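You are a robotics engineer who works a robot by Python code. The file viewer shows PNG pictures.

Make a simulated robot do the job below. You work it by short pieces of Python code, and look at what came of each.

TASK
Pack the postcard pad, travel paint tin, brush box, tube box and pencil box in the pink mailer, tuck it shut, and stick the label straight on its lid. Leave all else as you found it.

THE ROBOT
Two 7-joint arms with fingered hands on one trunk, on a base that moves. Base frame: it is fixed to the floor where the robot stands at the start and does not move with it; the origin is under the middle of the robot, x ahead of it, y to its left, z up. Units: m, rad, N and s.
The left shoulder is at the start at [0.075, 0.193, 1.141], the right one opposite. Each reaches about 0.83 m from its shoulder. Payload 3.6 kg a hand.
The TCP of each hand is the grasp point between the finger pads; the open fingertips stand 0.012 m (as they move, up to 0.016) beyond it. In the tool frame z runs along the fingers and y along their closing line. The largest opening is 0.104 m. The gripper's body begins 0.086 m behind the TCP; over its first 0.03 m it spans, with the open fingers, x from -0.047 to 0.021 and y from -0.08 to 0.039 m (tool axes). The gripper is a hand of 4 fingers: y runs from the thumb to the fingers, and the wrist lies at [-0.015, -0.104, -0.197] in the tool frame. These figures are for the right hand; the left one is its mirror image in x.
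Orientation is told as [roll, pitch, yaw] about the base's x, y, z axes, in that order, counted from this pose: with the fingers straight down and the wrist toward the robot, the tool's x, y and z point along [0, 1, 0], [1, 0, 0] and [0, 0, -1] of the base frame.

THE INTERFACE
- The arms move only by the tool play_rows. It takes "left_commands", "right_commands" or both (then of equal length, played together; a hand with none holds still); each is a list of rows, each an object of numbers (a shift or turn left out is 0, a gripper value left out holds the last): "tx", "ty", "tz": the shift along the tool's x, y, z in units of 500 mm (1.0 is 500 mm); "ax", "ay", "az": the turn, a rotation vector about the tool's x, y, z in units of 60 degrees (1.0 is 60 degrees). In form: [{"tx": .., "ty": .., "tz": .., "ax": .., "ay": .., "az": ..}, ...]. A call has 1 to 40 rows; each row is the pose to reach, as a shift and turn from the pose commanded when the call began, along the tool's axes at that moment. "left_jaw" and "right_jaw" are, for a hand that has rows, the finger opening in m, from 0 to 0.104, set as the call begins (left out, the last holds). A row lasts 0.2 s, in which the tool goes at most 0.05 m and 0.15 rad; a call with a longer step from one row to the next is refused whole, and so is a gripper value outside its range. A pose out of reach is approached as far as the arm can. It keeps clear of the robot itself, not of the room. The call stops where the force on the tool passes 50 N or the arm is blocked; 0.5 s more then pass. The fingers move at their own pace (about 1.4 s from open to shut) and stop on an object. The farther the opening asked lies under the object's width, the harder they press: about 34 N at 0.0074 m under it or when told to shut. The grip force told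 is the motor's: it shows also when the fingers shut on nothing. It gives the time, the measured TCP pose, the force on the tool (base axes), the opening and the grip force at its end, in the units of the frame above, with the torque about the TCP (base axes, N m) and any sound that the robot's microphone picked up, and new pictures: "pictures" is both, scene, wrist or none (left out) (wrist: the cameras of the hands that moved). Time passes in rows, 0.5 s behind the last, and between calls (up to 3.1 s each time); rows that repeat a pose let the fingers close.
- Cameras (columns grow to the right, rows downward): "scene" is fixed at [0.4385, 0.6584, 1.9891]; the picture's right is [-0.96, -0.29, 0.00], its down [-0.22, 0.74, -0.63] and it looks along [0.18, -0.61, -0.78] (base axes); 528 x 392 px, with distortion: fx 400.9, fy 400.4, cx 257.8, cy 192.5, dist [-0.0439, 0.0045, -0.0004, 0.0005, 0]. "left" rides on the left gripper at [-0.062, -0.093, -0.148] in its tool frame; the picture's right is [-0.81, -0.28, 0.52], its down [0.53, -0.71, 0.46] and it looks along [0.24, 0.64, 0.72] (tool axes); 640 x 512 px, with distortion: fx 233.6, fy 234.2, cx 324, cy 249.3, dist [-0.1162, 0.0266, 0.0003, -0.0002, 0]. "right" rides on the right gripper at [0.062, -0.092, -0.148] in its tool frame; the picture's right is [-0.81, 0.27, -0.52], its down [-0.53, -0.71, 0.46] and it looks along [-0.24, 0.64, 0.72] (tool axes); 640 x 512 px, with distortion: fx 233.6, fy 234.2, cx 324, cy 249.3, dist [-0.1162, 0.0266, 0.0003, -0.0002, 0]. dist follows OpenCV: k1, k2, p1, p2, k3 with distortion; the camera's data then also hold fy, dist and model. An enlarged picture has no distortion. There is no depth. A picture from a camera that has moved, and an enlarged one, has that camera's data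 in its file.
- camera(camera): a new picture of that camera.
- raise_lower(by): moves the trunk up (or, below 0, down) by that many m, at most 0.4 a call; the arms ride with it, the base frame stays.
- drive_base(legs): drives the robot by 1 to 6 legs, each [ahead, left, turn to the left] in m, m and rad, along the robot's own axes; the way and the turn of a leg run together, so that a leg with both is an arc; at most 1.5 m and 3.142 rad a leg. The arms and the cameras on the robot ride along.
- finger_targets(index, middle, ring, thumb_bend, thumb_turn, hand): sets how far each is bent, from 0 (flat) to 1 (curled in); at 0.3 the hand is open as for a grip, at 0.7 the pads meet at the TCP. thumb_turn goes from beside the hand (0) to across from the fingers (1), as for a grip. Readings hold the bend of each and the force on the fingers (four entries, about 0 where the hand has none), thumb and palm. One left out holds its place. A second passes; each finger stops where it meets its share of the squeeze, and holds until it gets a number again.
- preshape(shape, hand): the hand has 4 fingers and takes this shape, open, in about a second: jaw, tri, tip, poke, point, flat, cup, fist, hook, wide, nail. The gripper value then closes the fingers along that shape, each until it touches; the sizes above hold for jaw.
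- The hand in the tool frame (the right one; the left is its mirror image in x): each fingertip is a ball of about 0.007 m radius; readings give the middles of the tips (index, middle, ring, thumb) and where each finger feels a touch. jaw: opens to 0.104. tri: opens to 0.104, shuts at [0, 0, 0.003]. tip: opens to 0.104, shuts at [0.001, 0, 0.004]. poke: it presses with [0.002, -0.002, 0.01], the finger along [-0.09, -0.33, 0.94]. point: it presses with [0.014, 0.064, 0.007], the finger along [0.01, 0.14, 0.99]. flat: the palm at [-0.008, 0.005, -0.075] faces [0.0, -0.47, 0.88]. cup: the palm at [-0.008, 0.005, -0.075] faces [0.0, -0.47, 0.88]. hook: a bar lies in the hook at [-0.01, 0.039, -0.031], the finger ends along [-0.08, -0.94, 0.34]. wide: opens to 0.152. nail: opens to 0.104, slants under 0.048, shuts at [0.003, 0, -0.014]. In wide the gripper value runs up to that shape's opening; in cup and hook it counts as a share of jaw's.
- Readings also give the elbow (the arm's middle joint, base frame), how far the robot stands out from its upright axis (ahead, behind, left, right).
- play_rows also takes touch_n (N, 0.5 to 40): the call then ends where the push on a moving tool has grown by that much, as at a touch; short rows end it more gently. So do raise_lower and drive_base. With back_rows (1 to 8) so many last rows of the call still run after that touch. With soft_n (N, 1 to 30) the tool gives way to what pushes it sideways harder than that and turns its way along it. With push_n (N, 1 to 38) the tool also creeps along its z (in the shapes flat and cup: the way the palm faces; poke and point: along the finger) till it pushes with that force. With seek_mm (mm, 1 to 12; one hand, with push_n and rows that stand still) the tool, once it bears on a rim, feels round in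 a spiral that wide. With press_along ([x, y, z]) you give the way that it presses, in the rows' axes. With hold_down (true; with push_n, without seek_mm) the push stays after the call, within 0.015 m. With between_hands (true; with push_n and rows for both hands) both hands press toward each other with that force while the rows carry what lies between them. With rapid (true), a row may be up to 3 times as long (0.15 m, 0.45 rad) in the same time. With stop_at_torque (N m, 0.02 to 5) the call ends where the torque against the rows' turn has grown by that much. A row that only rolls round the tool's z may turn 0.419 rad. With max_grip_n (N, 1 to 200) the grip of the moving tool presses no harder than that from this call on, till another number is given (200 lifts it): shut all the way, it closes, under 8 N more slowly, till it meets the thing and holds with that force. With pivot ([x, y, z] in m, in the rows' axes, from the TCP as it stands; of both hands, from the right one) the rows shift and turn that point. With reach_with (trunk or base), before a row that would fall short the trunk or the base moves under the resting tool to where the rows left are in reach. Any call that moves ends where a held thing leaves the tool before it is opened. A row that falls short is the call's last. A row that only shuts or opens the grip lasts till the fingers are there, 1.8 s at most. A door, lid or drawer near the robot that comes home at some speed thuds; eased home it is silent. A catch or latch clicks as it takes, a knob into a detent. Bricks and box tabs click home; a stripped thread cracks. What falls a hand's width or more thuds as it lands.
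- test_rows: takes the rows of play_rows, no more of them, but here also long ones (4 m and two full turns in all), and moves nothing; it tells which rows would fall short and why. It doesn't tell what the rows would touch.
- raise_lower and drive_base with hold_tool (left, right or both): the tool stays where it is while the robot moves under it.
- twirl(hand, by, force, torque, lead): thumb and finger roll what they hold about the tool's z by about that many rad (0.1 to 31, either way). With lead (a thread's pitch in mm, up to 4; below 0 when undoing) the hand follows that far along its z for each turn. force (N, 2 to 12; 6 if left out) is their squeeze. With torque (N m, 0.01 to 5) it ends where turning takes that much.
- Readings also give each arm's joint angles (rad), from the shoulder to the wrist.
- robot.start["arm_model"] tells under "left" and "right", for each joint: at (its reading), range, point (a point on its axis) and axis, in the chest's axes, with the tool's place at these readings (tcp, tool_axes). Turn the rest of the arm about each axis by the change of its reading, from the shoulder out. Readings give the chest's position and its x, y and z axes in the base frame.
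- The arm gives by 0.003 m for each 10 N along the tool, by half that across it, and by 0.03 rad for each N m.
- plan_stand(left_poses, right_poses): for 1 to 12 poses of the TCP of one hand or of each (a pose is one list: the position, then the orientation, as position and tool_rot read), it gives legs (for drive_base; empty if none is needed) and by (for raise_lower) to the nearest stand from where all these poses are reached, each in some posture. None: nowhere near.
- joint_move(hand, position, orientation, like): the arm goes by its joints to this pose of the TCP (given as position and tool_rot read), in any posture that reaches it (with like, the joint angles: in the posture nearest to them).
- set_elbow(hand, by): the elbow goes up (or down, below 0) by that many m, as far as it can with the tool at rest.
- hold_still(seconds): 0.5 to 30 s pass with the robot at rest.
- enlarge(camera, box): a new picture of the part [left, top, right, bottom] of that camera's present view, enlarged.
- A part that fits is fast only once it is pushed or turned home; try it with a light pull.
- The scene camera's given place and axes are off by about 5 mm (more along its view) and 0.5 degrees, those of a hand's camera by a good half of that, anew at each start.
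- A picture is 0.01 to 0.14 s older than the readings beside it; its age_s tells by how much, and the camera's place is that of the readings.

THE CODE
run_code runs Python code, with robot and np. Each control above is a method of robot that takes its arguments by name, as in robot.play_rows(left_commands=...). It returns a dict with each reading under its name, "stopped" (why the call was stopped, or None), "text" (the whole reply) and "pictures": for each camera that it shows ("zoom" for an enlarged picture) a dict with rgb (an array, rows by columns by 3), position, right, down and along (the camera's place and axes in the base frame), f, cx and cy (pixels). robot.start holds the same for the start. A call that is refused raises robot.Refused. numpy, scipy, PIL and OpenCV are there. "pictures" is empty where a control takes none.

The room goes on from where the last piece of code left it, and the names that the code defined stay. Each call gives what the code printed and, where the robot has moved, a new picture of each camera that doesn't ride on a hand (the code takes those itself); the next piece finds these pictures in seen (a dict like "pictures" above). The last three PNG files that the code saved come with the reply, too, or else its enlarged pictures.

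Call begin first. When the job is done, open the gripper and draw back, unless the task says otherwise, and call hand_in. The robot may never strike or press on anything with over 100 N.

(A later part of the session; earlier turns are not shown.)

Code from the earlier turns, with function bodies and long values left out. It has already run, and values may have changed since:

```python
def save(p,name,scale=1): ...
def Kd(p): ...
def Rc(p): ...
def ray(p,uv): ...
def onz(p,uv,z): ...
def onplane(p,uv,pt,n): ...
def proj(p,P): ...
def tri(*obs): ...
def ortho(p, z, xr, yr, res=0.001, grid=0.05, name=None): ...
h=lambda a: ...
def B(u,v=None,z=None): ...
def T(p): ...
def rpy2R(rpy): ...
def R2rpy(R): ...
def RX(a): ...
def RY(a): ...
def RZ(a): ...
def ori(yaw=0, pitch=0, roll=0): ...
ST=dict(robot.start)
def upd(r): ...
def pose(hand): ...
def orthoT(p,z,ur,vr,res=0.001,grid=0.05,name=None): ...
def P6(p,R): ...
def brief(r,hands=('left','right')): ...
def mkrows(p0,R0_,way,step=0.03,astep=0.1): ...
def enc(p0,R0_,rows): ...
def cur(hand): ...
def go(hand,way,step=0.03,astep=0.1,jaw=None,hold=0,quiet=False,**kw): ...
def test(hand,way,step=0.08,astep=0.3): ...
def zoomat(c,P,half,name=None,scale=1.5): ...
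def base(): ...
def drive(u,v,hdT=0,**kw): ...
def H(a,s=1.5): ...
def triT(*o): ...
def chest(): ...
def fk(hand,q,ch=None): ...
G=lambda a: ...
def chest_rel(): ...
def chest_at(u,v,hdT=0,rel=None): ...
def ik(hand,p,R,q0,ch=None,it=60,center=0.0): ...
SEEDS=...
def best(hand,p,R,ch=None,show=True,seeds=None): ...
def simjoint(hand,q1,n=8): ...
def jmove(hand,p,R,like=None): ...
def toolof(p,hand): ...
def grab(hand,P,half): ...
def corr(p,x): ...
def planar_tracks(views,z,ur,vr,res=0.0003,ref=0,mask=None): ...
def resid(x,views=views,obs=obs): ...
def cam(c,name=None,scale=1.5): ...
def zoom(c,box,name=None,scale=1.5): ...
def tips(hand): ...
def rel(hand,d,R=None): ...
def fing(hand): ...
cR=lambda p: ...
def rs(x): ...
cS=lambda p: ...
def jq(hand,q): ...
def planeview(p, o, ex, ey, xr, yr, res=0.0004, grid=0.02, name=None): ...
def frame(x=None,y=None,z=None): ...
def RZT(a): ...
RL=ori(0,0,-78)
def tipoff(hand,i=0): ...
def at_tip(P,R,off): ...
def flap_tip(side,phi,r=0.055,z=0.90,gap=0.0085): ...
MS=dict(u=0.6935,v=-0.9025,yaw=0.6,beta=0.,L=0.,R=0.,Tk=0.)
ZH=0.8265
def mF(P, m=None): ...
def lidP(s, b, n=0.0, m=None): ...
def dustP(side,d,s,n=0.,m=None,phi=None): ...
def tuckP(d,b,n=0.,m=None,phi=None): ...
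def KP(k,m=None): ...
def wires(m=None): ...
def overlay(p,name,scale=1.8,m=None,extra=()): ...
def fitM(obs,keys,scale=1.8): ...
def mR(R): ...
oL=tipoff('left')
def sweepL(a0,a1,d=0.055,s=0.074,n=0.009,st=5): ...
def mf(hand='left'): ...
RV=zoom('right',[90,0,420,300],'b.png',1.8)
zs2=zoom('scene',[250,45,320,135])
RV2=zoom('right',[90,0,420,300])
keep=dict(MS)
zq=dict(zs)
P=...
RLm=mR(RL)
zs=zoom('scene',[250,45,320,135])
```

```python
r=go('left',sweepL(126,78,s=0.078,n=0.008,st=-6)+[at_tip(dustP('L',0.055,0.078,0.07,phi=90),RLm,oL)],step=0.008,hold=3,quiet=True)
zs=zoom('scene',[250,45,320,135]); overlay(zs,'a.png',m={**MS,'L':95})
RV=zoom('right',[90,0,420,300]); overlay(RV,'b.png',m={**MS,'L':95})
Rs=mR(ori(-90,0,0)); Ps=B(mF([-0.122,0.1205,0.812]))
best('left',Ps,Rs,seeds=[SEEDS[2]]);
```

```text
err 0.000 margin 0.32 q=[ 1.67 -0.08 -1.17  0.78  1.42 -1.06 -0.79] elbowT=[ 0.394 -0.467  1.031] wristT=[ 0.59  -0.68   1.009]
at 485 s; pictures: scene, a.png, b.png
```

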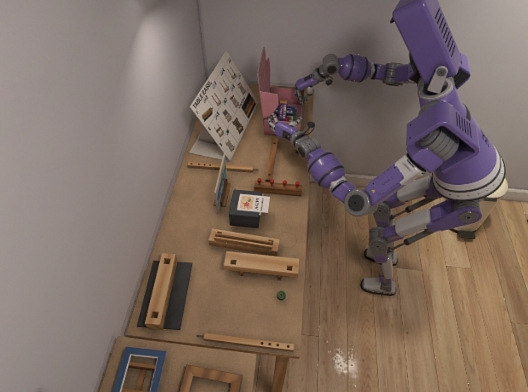

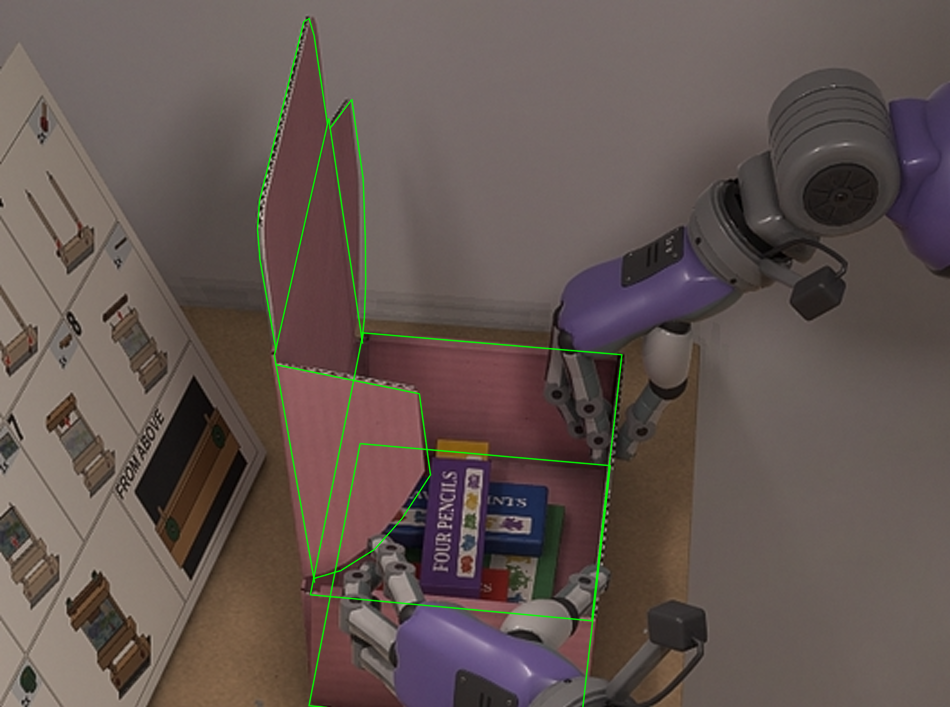

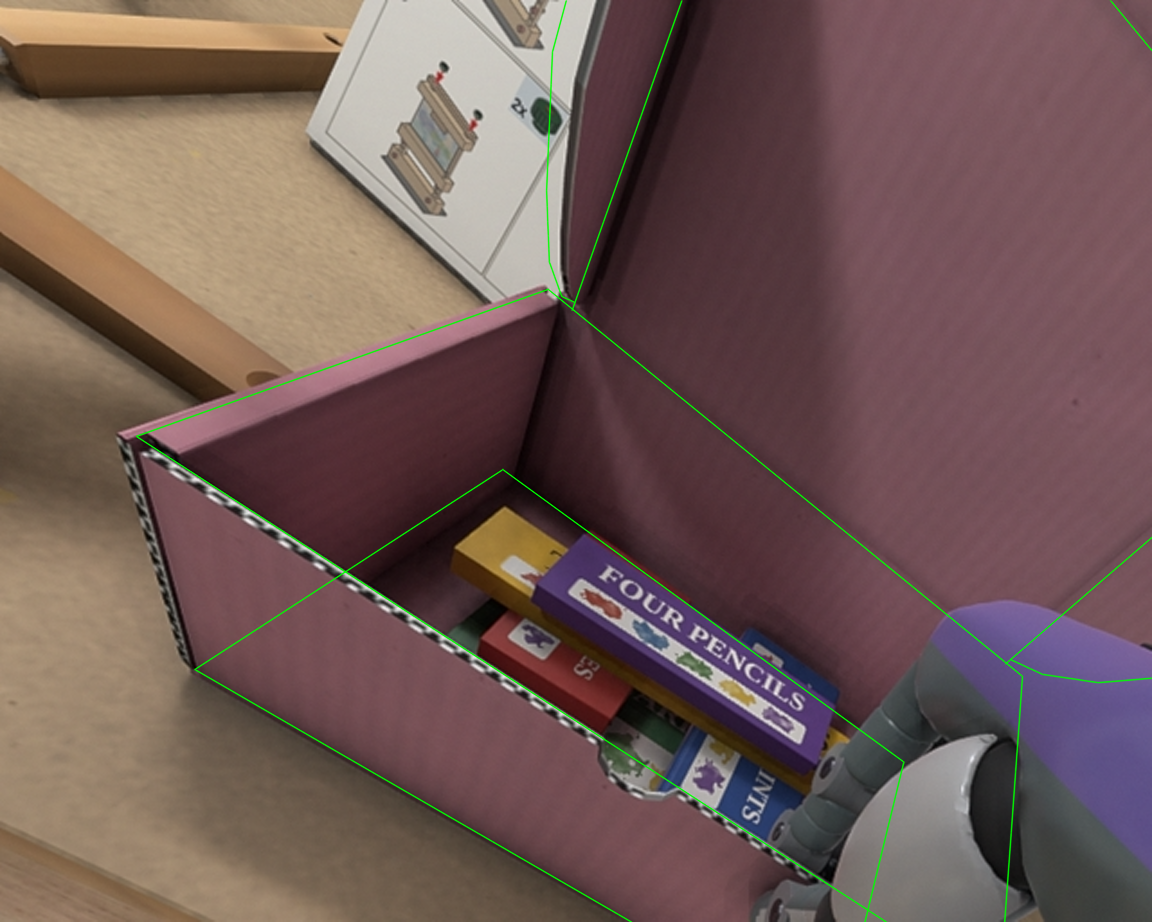

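```python
MS['L']=100
r=go('left',[rel('left',(-0.01,0.06,0.01)),(B(0.55,-0.66,0.92),ori(-45,0,-40)),(B(0.56,-0.70,0.92),ori(-90,0,0))],step=0.02,jaw=0.04)
r=go('right',rel('right',(0,0,0.003)),jaw=0.035,hold=5,quiet=True)
r=go('right',[rel('right',(0,0,0.04)),(B(0.50,-0.95,0.90),ori(0,-10))],step=0.012,quiet=True)
r=drive(0.07,-0.58,-10)
r=upd(robot.preshape(shape='hook',hand='right')); print(r['right_fingertips'],r['right_bend'])
RV=cam('right'); overlay(RV,'a.png',1.5)
zs=zoom('scene',[235,30,355,150]); overlay(zs,'b.png')
```

```text
t=492.2 stopped=None
 left T=[ 0.5604 -0.7007  0.9182] rpyT=[  0.    0.3 -90.1] F_T=[0.4 0.1 0.2] M=[ 0.03 -0.04  0.  ] open=0.0398 grip=0.1 elbowT=[ 0.429 -0.351  1.129] q=[ 2.04  0.32 -1.58  1.33  1.84 -0.96 -0.54]
 extra: {'right_still pressing with': 10, 'right_touch': [[0.0063, -0.0012, 0.0037], [-0.0116, -0.0017, 0.0032], [-0.0271, -0.0016, 0.0001], [-0.0013, -0.004, 0.0019]], "left joints allow a turn about the tool's z of": [0.873, -2.967]}
t=497.6 stopped=None
 left T=[ 0.605  -0.7464  0.9191] rpyT=[ -0.    0.1 -92.4] F_T=[ 0.2 -0.2 -0.8] M=[ 0.01 -0.01  0.01] open=0.0398 grip=0.0 elbowT=[ 0.487 -0.391  1.128] q=[ 2.04  0.32 -1.58  1.33  1.84 -0.96 -0.54]
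 right T=[ 0.5347 -0.9943  0.8925] rpyT=[-0.1 -9.3 -2.4] F_T=[ 0.7 -0.9  0.1] M=[-0.   -0.01 -0.01] open=0.0363 grip=0.0 elbowT=[ 0.126 -1.062  0.994] q=[ 0.74  1.04 -0.13  2.02  0.86 -1.12  0.36]
base T [ 0.0706 -0.5852] headingT -10.0 stands out [0.613, 0.265, 0.329, 0.537] chestT [ 0.1263 -0.5925  1.1546] tilt 29.8 travel [-0.378, 0.158]
[[0.0079, 0.0338, -0.0151], [-0.0106, 0.0379, -0.0089], [-0.0279, 0.0333, -0.0132], [0.0503, 0.0488, -0.0436]] [0.59, 0.51, 0.55, 0.35, 0.15]
at 499 s; pictures: scene, a.png, b.png
```

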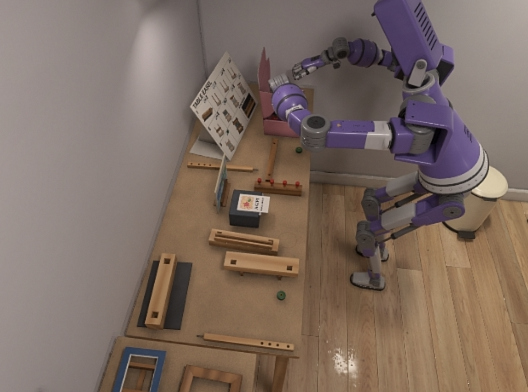

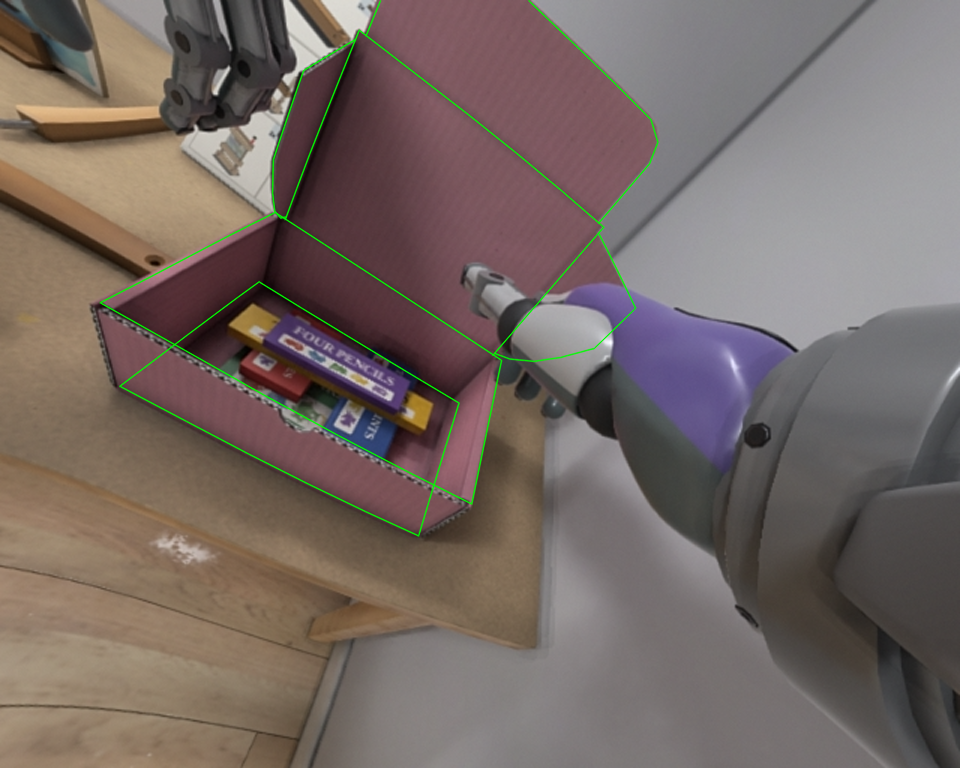

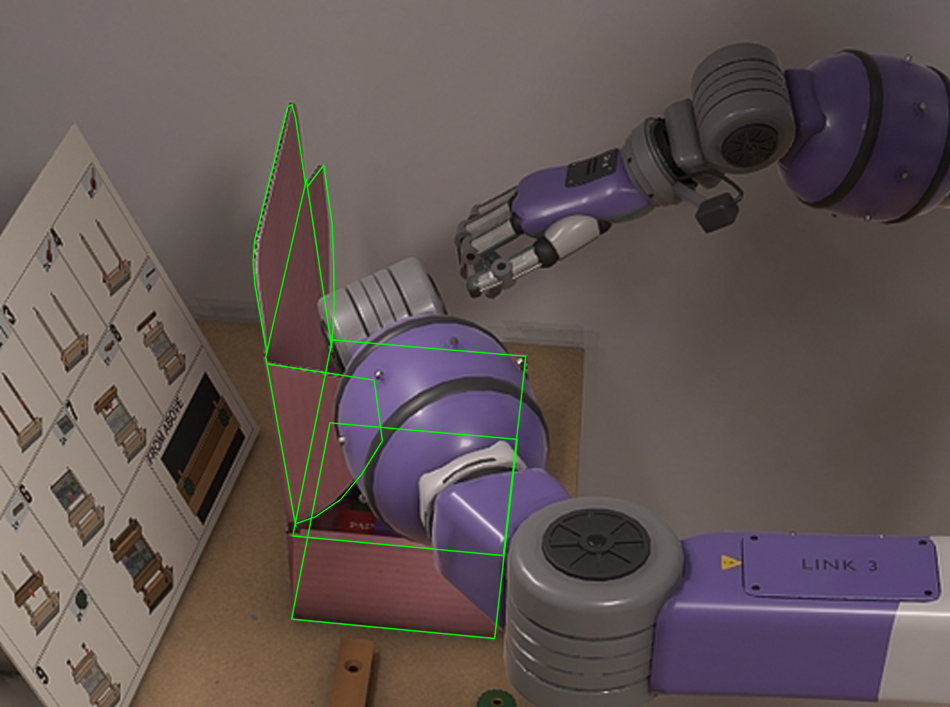

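```python
AF=-0.1612
_KP=KP
def KP(k,m=None):
    d={'FLt':[AF,0.1243,ZH],'FRt':[AF,-0.1243,ZH],'FLb':[AF,0.1243,0.742],'FRb':[AF,-0.1243,0.742]}
    return mF(d[k],m) if k in d else _KP(k,m)
_wires=wires
def wires(m=None):
    W=_wires(m); W[:2]=[[mF([a,b,z],m) for a,b in [(AF,0.1243),(AF,-0.1243),(0.001,-0.1243),(0.001,0.1243),(AF,0.1243)]] for z in(ZH,0.742)]; return W
Rs=mR(ori(-90,-5,0))
r=go('left',[(B(0.565,-0.73,0.915),Rs),(B(mF([-0.128,0.1205,0.86])),Rs)],step=0.015,hold=1,quiet=True)
r=go('left',(B(mF([-0.126,0.1205,0.814])),Rs),step=0.004,touch_n=2); fing('left')
r=go('left',rel('left',(0,0,0)),jaw=0.0,hold=7,max_grip_n=28); fing('left')
r=go('left',rel('left',(0,0,0)),hold=8,push_n=14,hold_down=True); fing('left')
RV=cam('right'); overlay(RV,'a.png',1.8)
```

```text
t=505.0 stopped=None
 left T=[ 0.5712 -0.7833  0.814 ] rpyT=[  5.    0.2 -90.8] F_T=[ 1.   0.2 -0.2] M=[-0.   -0.01  0.02] open=0.0398 grip=0.0 elbowT=[ 0.483 -0.414  1.084] q=[ 1.9   0.25 -1.73  1.4   1.52 -0.7  -0.3 ]
 extra: {"left joints allow a turn about the tool's z of": [1.047, -2.618]}
 tips [[0.5656, -0.81, 0.8089], [0.5816, -0.8116, 0.8106], [0.5979, -0.8119, 0.8159], [0.5717, -0.7553, 0.8107]] ff [0.0, 0.0, 0.1, 0.1, 0.0, 0.0] bend [0.55, 0.54, 0.55, 0.55, 1.0]
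t=508.2 stopped=None
 left T=[ 0.571  -0.7834  0.8143] rpyT=[  5.    0.3 -91.1] F_T=[-1.8 -1.2  0.2] M=[-0.03 -0.02 -0.21] open=0.0022 grip=27.9 elbowT=[ 0.485 -0.414  1.084] q=[ 1.9   0.25 -1.73  1.4   1.53 -0.7  -0.32]
 extra: {'left_mean force': [-0.15, -0.56, 0.11], 'left_touch': [[-0.0046, 0.0044, 0.0053], [0.0103, 0.0039, 0.0037], [0.0282, 0.0042, 0.001], [0.0005, -0.0058, 0.0026]], 'right_mean force': [-0.02, -0.04, -0.01], "left joints allow a turn about the tool's z of": [1.047, -2.618]}
 tips [[0.5666, -0.7917, 0.81], [0.5821, -0.7914, 0.8114], [0.5987, -0.7917, 0.8154], [0.5722, -0.7731, 0.8106]] ff [15.1, 7.3, 5.5, 0.0, 27.5, 0.1] bend [0.69, 0.69, 0.69, 0.68, 1.0]
t=510.2 stopped=None
 left T=[ 0.5712 -0.785   0.8145] rpyT=[  5.2  -0.1 -90.9] F_T=[-1.7  2.1 13.3] M=[ 0.06 -0.   -0.14] open=0.0021 grip=27.6 elbowT=[ 0.484 -0.414  1.083] q=[ 1.9   0.24 -1.73  1.39  1.52 -0.69 -0.32]
 extra: {'left_mean force': [-2.08, 1.32, 12.63], 'left_still pressing with': 14, 'left_touch': [[-0.0062, 0.0026, 0.0032], [0.0125, 0.0033, 0.0031], [0.0271, 0.003, 0.0003], [-0.0008, -0.0073, 0.0035]], 'right_mean force': [0.16, 0.04, -0.07], "left joints allow a turn about the tool's z of": [1.047, -2.618]}
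 tips [[0.5643, -0.7922, 0.81], [0.5831, -0.7926, 0.8138], [0.598, -0.7936, 0.8174], [0.571, -0.7734, 0.8115]] ff [16.2, 7.6, 5.0, 0.0, 30.7, 0.0] bend [0.7, 0.7, 0.7, 0.67, 1.0]
at 510 s; pictures: scene, a.png
```

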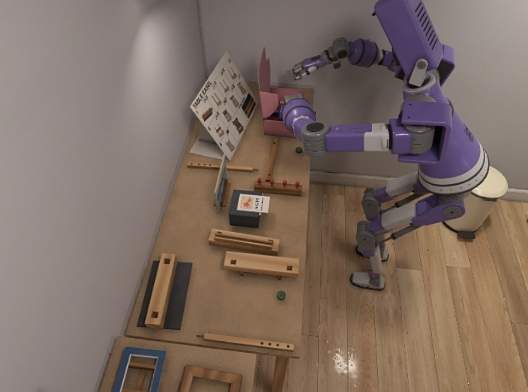

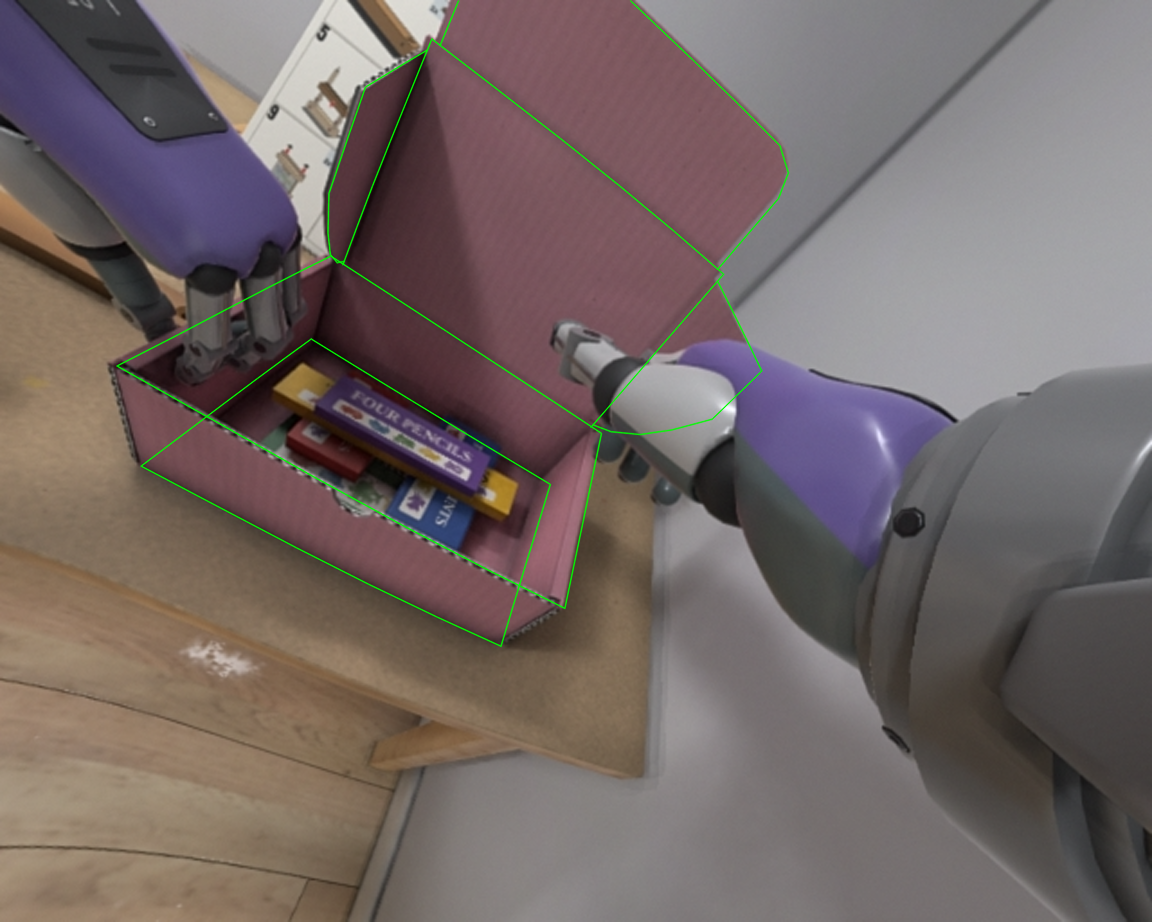

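```python
RR=frame(z=(1,0,-0.2),y=(0,-1,0))
way=[(B(0.54,-1.0,0.92),frame(z=(0.75,0,-0.66),y=(0.4,-0.8,0.45))),(B(0.60,-1.04,0.915),RR)]
test('right',way)
q,e,m,pp=best('right',B(0.60,-1.04,0.915),RR,seeds=[ST['right_joint angles']])
r=upd(robot.preshape(shape='point',hand='right')); print(r['right_fingertips'],r['right_bend'])
r=upd(robot.finger_targets(hand='right',index=0.5,middle=0.5,ring=0.5)); print(r['right_fingertips'],r['right_bend'])
```

```text
7 rows: every row is in reach
right fingertips at the last pose, as now bent (base frame): [[0.758, -0.96, 0.926], [0.761, -0.964, 0.908], [0.751, -0.96, 0.891], [0.744, -0.978, 0.973]]
  err 0.000 margin 0.46 q=[ 0.6   0.06  0.26  1.93 -0.34 -0.65  1.8 ] elbowT=[ 0.157 -0.822  0.839] wristT=[ 0.404 -0.936  0.939]
[[0.0143, 0.0659, -0.0021], [-0.0098, -0.0075, -0.0519], [-0.0257, -0.0098, -0.0591], [0.0178, 0.033, -0.0281]] [0.26, 0.96, 0.97, 1.0, 0.59]
[[0.0063, 0.0336, 0.0037], [-0.0094, 0.0166, -0.0141], [-0.0267, 0.009, -0.0209], [0.0182, 0.0308, -0.0259]] [0.5, 0.72, 0.75, 1.0, 0.61]
at 514 s; pictures: scene
```

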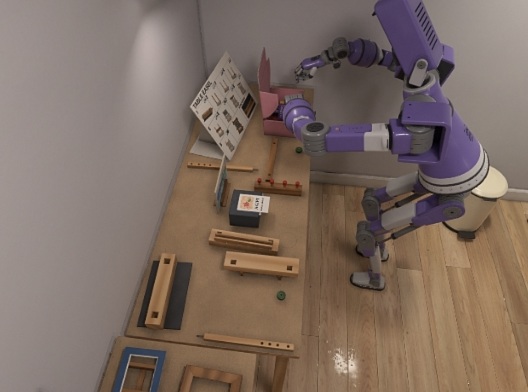

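```python
def ft(hand,n=1,**k):
    for _ in range(n): r=upd(robot.finger_targets(hand=hand,**k))
    print(k,np.round(r[hand+'_fingertips'],3).tolist(),r[hand+'_bend']); return r
r=go('right',(B(0.49,-0.99,0.93),ori(0,-15)),quiet=True)
ft('right',2,index=0.5,middle=0.5,ring=0.5,thumb_turn=0.0,thumb_bend=0.9)
ft('right',2,thumb_turn=0.0,thumb_bend=0.0)
ft('right',2,thumb_turn=0.5,thumb_bend=0.0)
ft('right',2,thumb_turn=1.0,thumb_bend=0.0);
```

```text
{'index': 0.5, 'middle': 0.5, 'ring': 0.5, 'thumb_turn': 0.0, 'thumb_bend': 0.9} [[0.006, 0.034, 0.004], [-0.012, 0.033, 0.004], [-0.026, 0.034, 0.0], [0.058, 0.039, -0.053]] [0.5, 0.5, 0.5, 0.93, 0.07]
{'thumb_turn': 0.0, 'thumb_bend': 0.0} [[0.006, 0.034, 0.004], [-0.012, 0.033, 0.004], [-0.026, 0.034, 0.0], [0.107, -0.046, -0.09]] [0.5, 0.5, 0.5, 0.0, 0.03]
{'thumb_turn': 0.5, 'thumb_bend': 0.0} [[0.006, 0.034, 0.004], [-0.012, 0.033, 0.004], [-0.026, 0.034, 0.0], [0.071, -0.073, -0.032]] [0.5, 0.5, 0.5, 0.0, 0.5]
{'thumb_turn': 1.0, 'thumb_bend': 0.0} [[0.006, 0.034, 0.004], [-0.012, 0.033, 0.004], [-0.026, 0.034, 0.0], [0.002, -0.078, -0.008]] [0.5, 0.5, 0.5, 0.0, 1.0]
at 524 s; pictures: scene
```

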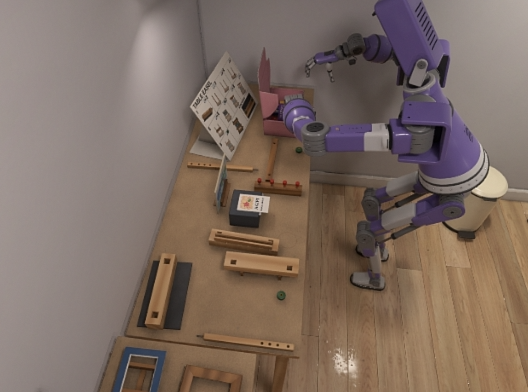

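```python
ft('right',2,index=0.55,middle=0.55,ring=0.55,thumb_turn=0.0,thumb_bend=0.2)
oR=tipoff('right',1)
RRm=mR(RZ(15)@RR)
P1=dustP('R',0.089,0.078,-0.07,phi=0)
way=[(B(0.52,-1.0,0.93),frame(z=(0.75,0.1,-0.66),y=(0.45,-0.8,0.4))),at_tip(dustP('R',0.06,0.085,-0.10,phi=0),RRm,oR),at_tip(P1,RRm,oR)]
test('right',way)
r=go('right',way[:2],step=0.015,astep=0.08); base()
r=go('right',way[2],step=0.004,touch_n=3); fing('right'); base()
RV=cam('right'); overlay(RV,'a.png',1.5)
zs=zoom('scene',[235,30,355,150]); overlay(zs,'b.png')
```

```text
{'index': 0.55, 'middle': 0.55, 'ring': 0.55, 'thumb_turn': 0.0, 'thumb_bend': 0.2} [[0.006, 0.027, 0.004], [-0.011, 0.028, 0.004], [-0.027, 0.028, 0.0], [0.068, -0.065, -0.022]] [0.55, 0.55, 0.54, 0.22, 0.53]
8 rows: every row is in reach
right fingertips at the last pose, as now bent (base frame): [[0.815, -0.981, 0.93], [0.812, -0.984, 0.913], [0.806, -0.987, 0.898], [0.765, -0.904, 0.996]]
t=531.7 stopped=None
 right T=[ 0.5987 -1.0512  0.9372] rpyT=[ 78.8   0.1 -75.6] F_T=[-0.7  0.   0.5] M=[ 0.01 -0.   -0.05] open=0.1335 grip=0.0 elbowT=[ 0.147 -0.874  0.849] q=[ 0.6   0.23  0.36  1.92  0.3  -0.66  1.37]
 extra: {'left_still pressing with': 14, 'left_touch': [[-0.005, 0.0036, 0.0039], [0.0107, 0.0038, 0.0038], [0.028, 0.0041, -0.0016], [0.0001, -0.0058, 0.002]], "right joints allow a turn about the tool's z of": [2.443, -5.585]}
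base T [ 0.0708 -0.5853] headingT -10.0 stands out [0.628, 0.266, 0.308, 0.444] chestT [ 0.1262 -0.5937  1.1553] tilt 29.8 travel [-0.378, 0.158]
t=534.2 stopped=None
 right T=[ 0.6255 -1.0799  0.9237] rpyT=[ 78.8   0.1 -75.5] F_T=[0.5 0.1 0.5] M=[0.03 0.01 0.  ] open=0.1335 grip=0.1 elbowT=[ 0.171 -0.895  0.857] q=[ 0.69  0.29  0.34  1.73  0.36 -0.57  1.34]
 extra: {'left_still pressing with': 14, 'left_touch': [[-0.0055, 0.0042, 0.0043], [0.0107, 0.0043, 0.0038], [0.0282, 0.0045, -0.0007], [-0.0003, -0.0063, 0.0022]], "right joints allow a turn about the tool's z of": [3.142, -5.76]}
 tips [[0.6366, -1.1045, 0.9286], [0.6339, -1.1061, 0.9122], [0.6275, -1.1086, 0.8969], [0.5569, -1.0601, 1.0463]] ff [0.0, 0.0, 0.1, 0.1, 0.0, 0.0] bend [0.55, 0.55, 0.55, 0.23, 0.05]
base T [ 0.0708 -0.5853] headingT -10.0 stands out [0.661, 0.266, 0.308, 0.468] chestT [ 0.1262 -0.5939  1.1553] tilt 29.8 travel [-0.378, 0.158]
at 534 s; pictures: scene, a.png, b.png
```

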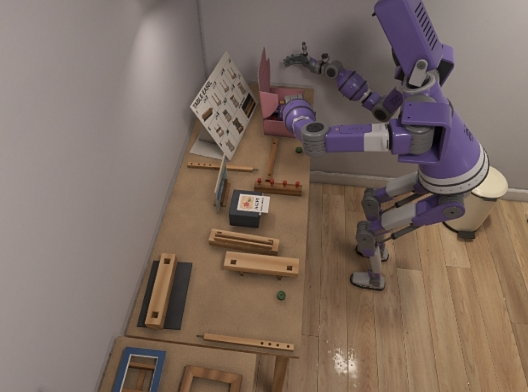

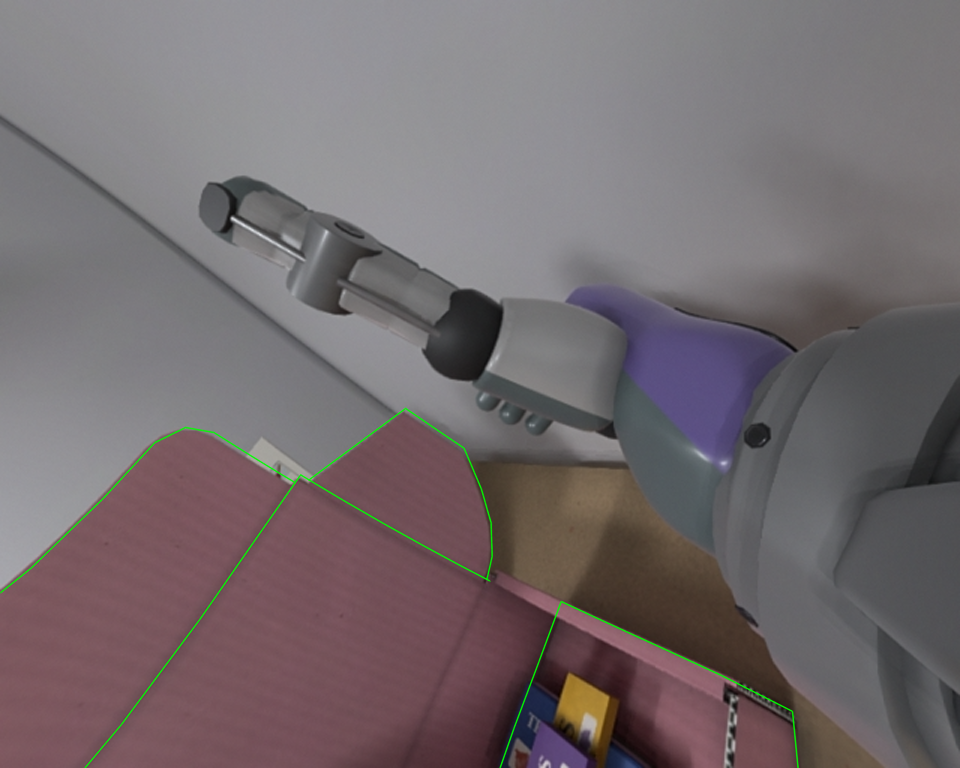

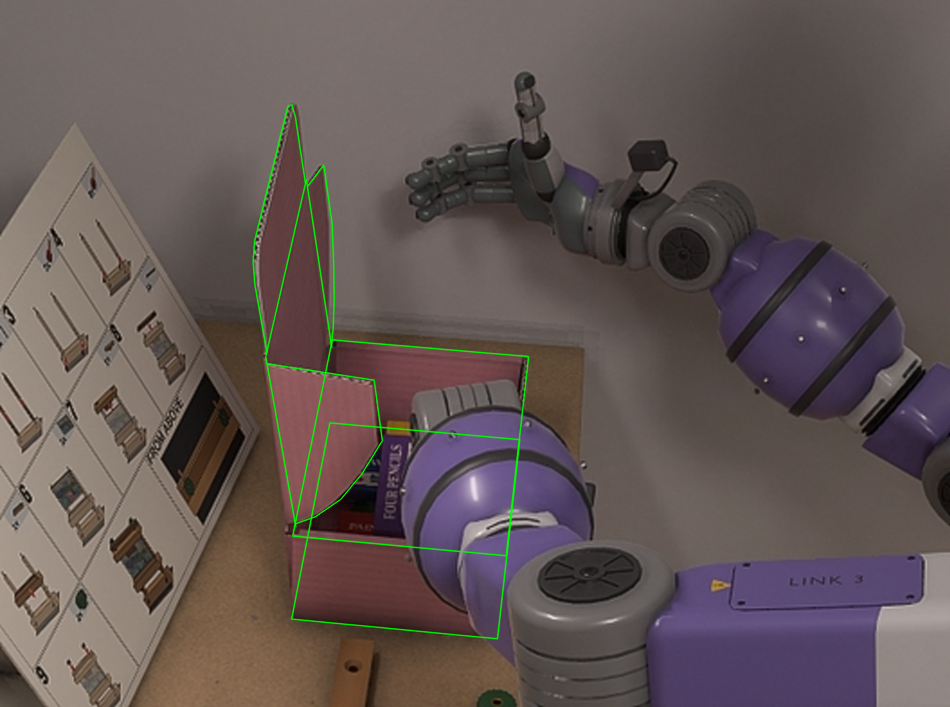

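```python
oR=tipoff('right',1); SR=0.070
r=go('right',at_tip(dustP('R',0.089,SR,0.028,phi=0),RRm,oR),step=0.005,touch_n=2.5)
if not r['stopped']:
    r=go('right',at_tip(dustP('R',0.058,SR,0.028,phi=0),RRm,oR),step=0.005,hold=2,quiet=True); mf('right')
    RV=cam('right'); overlay(RV,'c.png',1.5)
    def sweepR(a0,a1,d=0.057,s=SR,n=0.009,st=5): return [at_tip(dustP('R',d,s,n,phi=a),RRm,oR) for a in np.arange(a0,a1+0.1*np.sign(st),st)]
    r=go('right',sweepR(0,30),step=0.005,hold=4,quiet=True); mf('right')
    zs=zoom('scene',[235,30,355,150]); overlay(zs,'a.png',m={**MS,'R':30})
    if np.linalg.norm(r['right_force'])<6:
        r=go('right',sweepR(35,60),step=0.005,hold=4,quiet=True); mf('right')
        RV=cam('right'); overlay(RV,'b.png',1.5,m={**MS,'R':60})
```

```text
t=538.7 stopped=None
 right T=[ 0.722  -1.081   0.9035] rpyT=[ 78.7  -0.1 -75.6] F_T=[ 0.5 -0.1  0. ] M=[-0.02  0.01  0.01] open=0.1335 grip=0.1 elbowT=[ 0.251 -0.895  0.887] q=[ 0.98  0.25  0.24  1.3   0.29 -0.39  1.27]
 extra: {'left_still pressing with': 14, 'left_touch': [[-0.0045, 0.0045, 0.0037], [0.0117, 0.0042, 0.0043], [0.0275, 0.0037, -0.0009], [-0.0001, -0.0056, 0.0021]], "right joints allow a turn about the tool's z of": [2.094, -1.222]}
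  meanF [ 0.54 -4.07  0.27] ff [4.1, 0.1, 0.0, 0.0, 0.1, 0.1] touch [[0.0073, 0.0289, -0.0222], None, None, None]
  meanF [ 0.98 -1.51  0.  ] ff [2.3, 0.0, 0.0, 0.0, 0.0, 0.0] touch [[0.005, 0.0285, -0.0162], None, None, None]
  meanF [ 1.07 -1.54 -0.04] ff [0.4, 0.5, 0.4, 0.0, 0.0, 0.0] touch [[0.0052, 0.0206, 0.0015], [-0.0103, 0.0231, 0.0022], [-0.0272, 0.023, -0.0027], None]
at 550 s; pictures: scene, c.png, a.png, b.png
```

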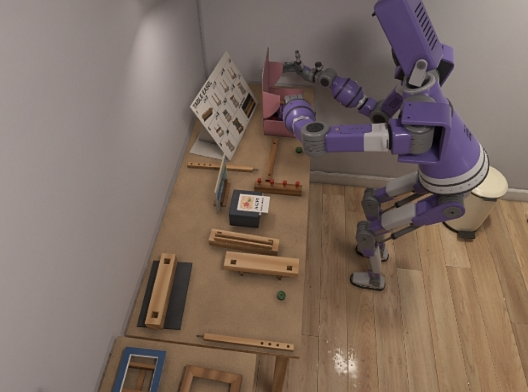

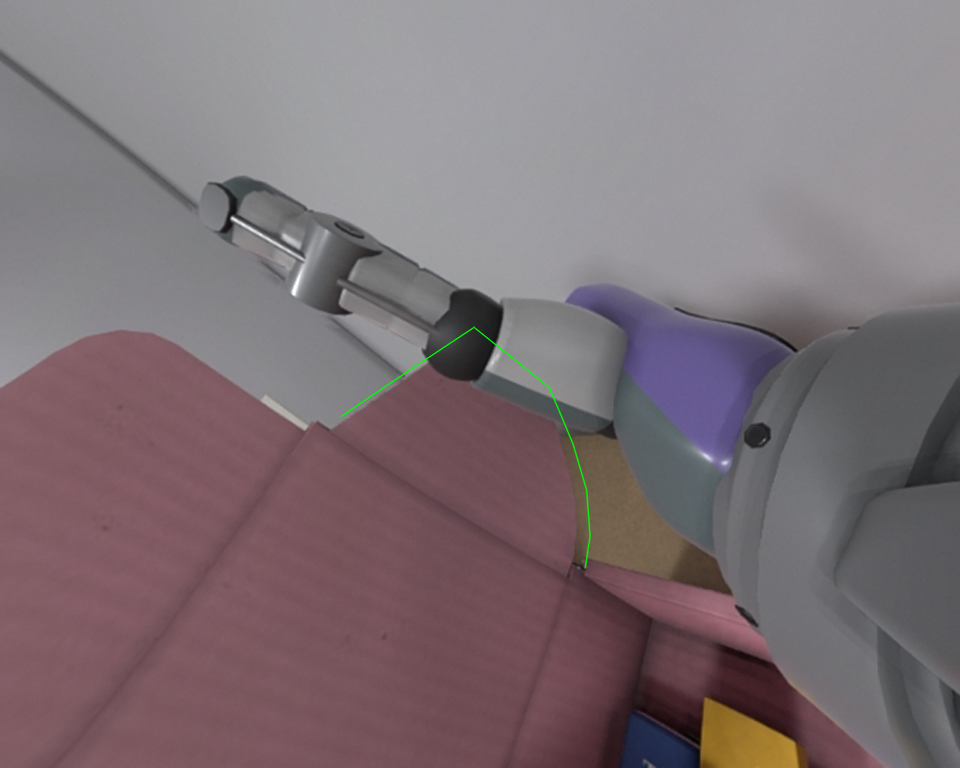

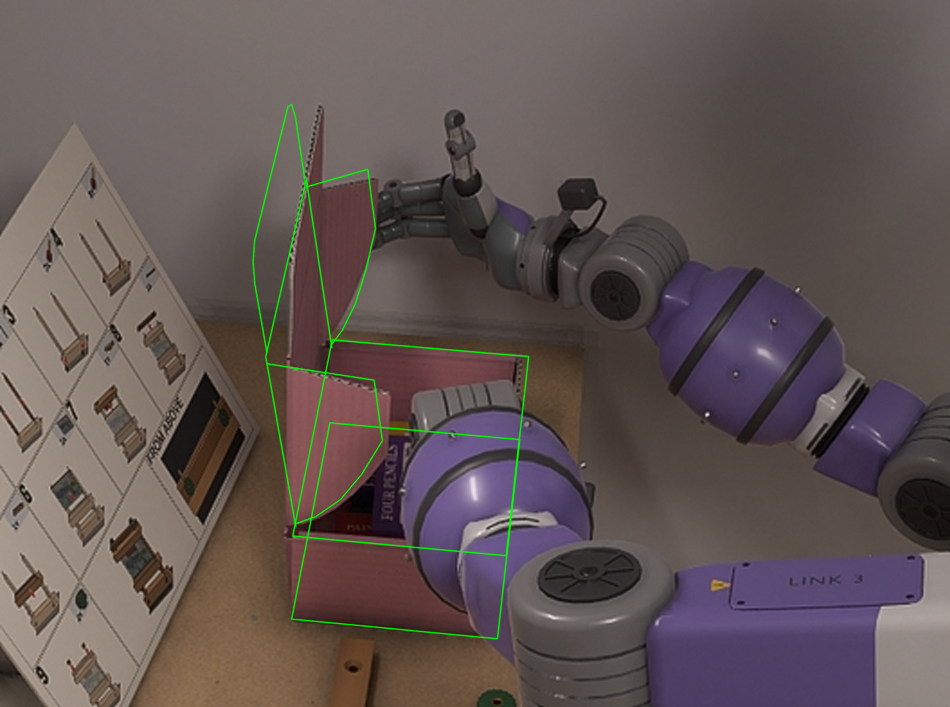

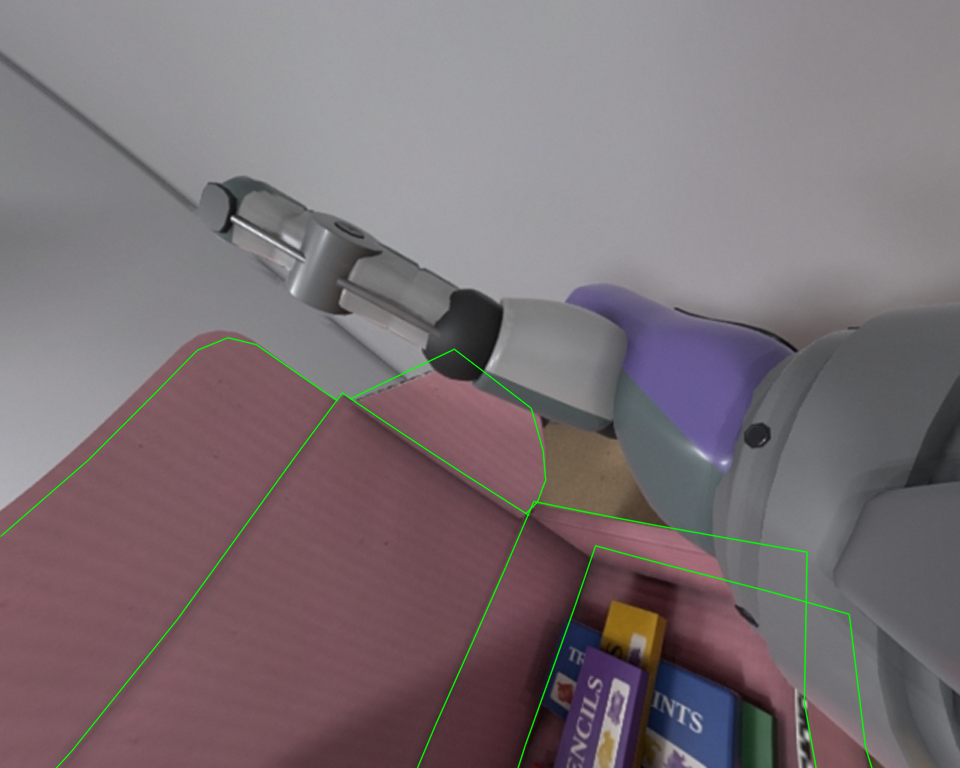

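```python
r=go('right',sweepR(65,105),step=0.005,hold=4,quiet=True); mf('right')
zs=zoom('scene',[250,45,320,135]); overlay(zs,'a.png',m={**MS,'R':105})
RV=cam('right'); RV['sc']=1.5; overlay(RV,'b.png',1.5,m={**MS,'R':105})
```

```text
meanF [ 0.4  -1.73 -0.31] ff [1.3, 0.1, 0.0, 0.0, 0.0, 0.0] touch [[0.0085, 0.0215, 0.0067], None, None, None]
at 555 s; pictures: scene, a.png, b.png
```

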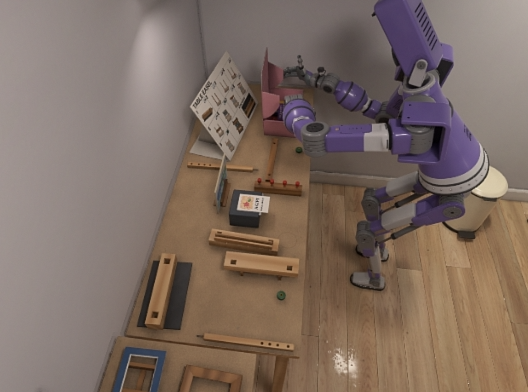

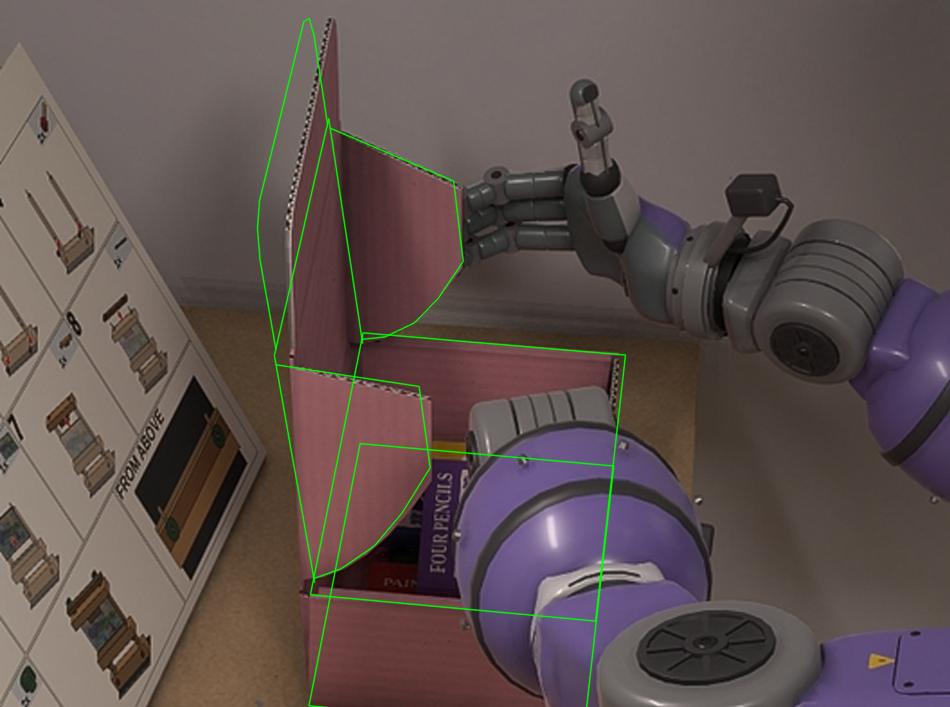

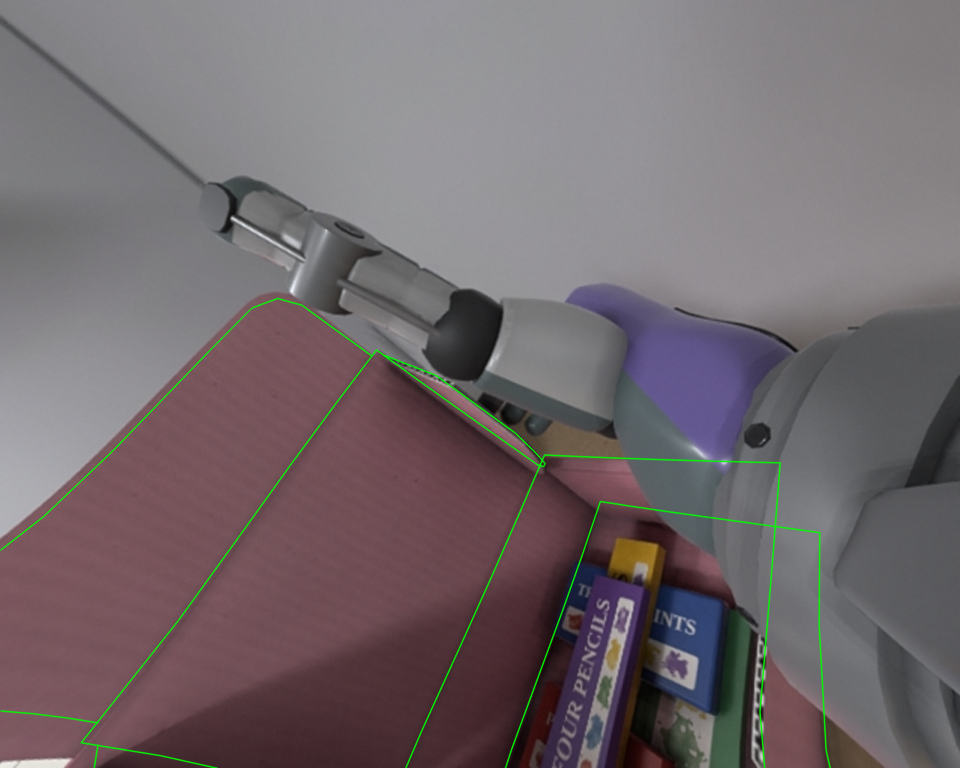

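```python
MS['R']=105
fitM([(zs,'FRt',(618,358)),(zs,'BLo',(303,594)),(zs,'lidL',(291,353)),(zs,'L1',(431,397)),(zs,'R1',(460,186)),(zs,'lidR',(339,124)),(RV,'BRi',(541,472)),(RV,'lidR',(378,352))],['u','v','yaw','beta','L','R'])
r=go('right',sweepR(110,125),step=0.005,hold=4,quiet=True); mf('right')
zs=zoom('scene',[250,45,320,135]); overlay(zs,'a.png',m={**MS,'R':125})
RV=cam('right'); RV['sc']=1.5; overlay(RV,'b.png',1.5,m={**MS,'R':125})
```

```text
{'u': 0.6975, 'v': -0.9021, 'yaw': -0.3638, 'beta': -4.7575, 'L': 99.9205, 'R': 102.8287, 'Tk': 0.0} res mm [0.8 2.7 3.2 0.7 2.2 1.6 4.7 2.4]
  meanF [-0.4  -1.61  0.34] ff [0.7, 0.5, 0.1, 0.0, 0.0, 0.0] touch [[0.0048, 0.0225, 0.008], [-0.0071, 0.0248, 0.012], None, None]
at 559 s; pictures: scene, a.png, b.png
```

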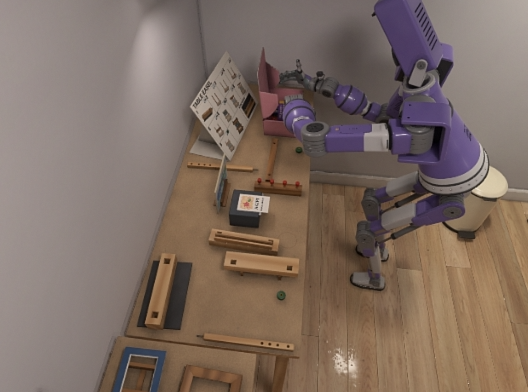

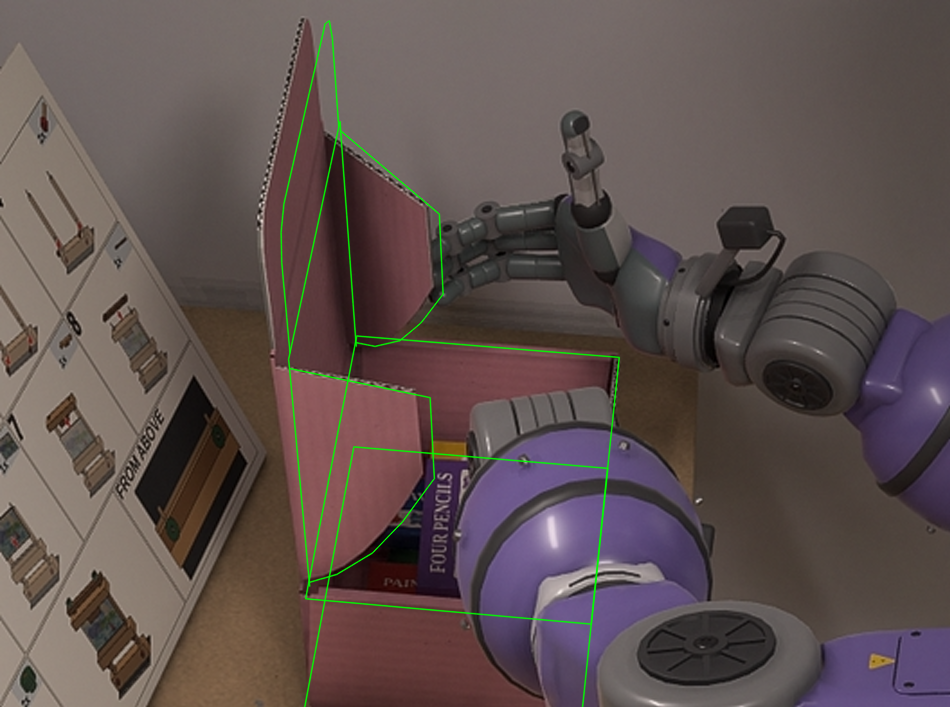

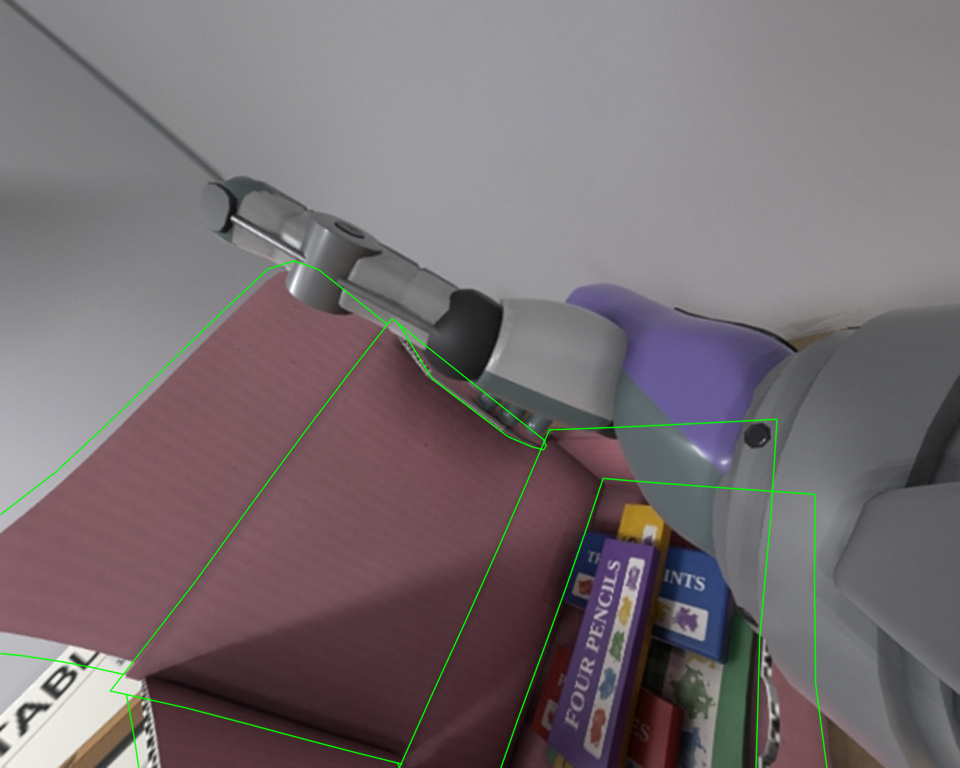

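```python
r=go('right',sweepR(120,80,st=-5)+[at_tip(dustP('R',0.11,SR,0.015,phi=85),RRm,oR)],step=0.007,hold=3,quiet=True); mf('right')
zs=zoom('scene',[250,45,320,135],'a.png',1.8)
RV=zoom('right',[60,170,460,490],'b.png',1.8)
```

```text
meanF [-0.03  0.01  0.06] ff [0.1, 0.0, 0.0, 0.0, 0.0, 0.0] touch [[0.0048, 0.0225, 0.008], [-0.0071, 0.0248, 0.012], None, None]
at 564 s; pictures: scene, a.png, b.png
```

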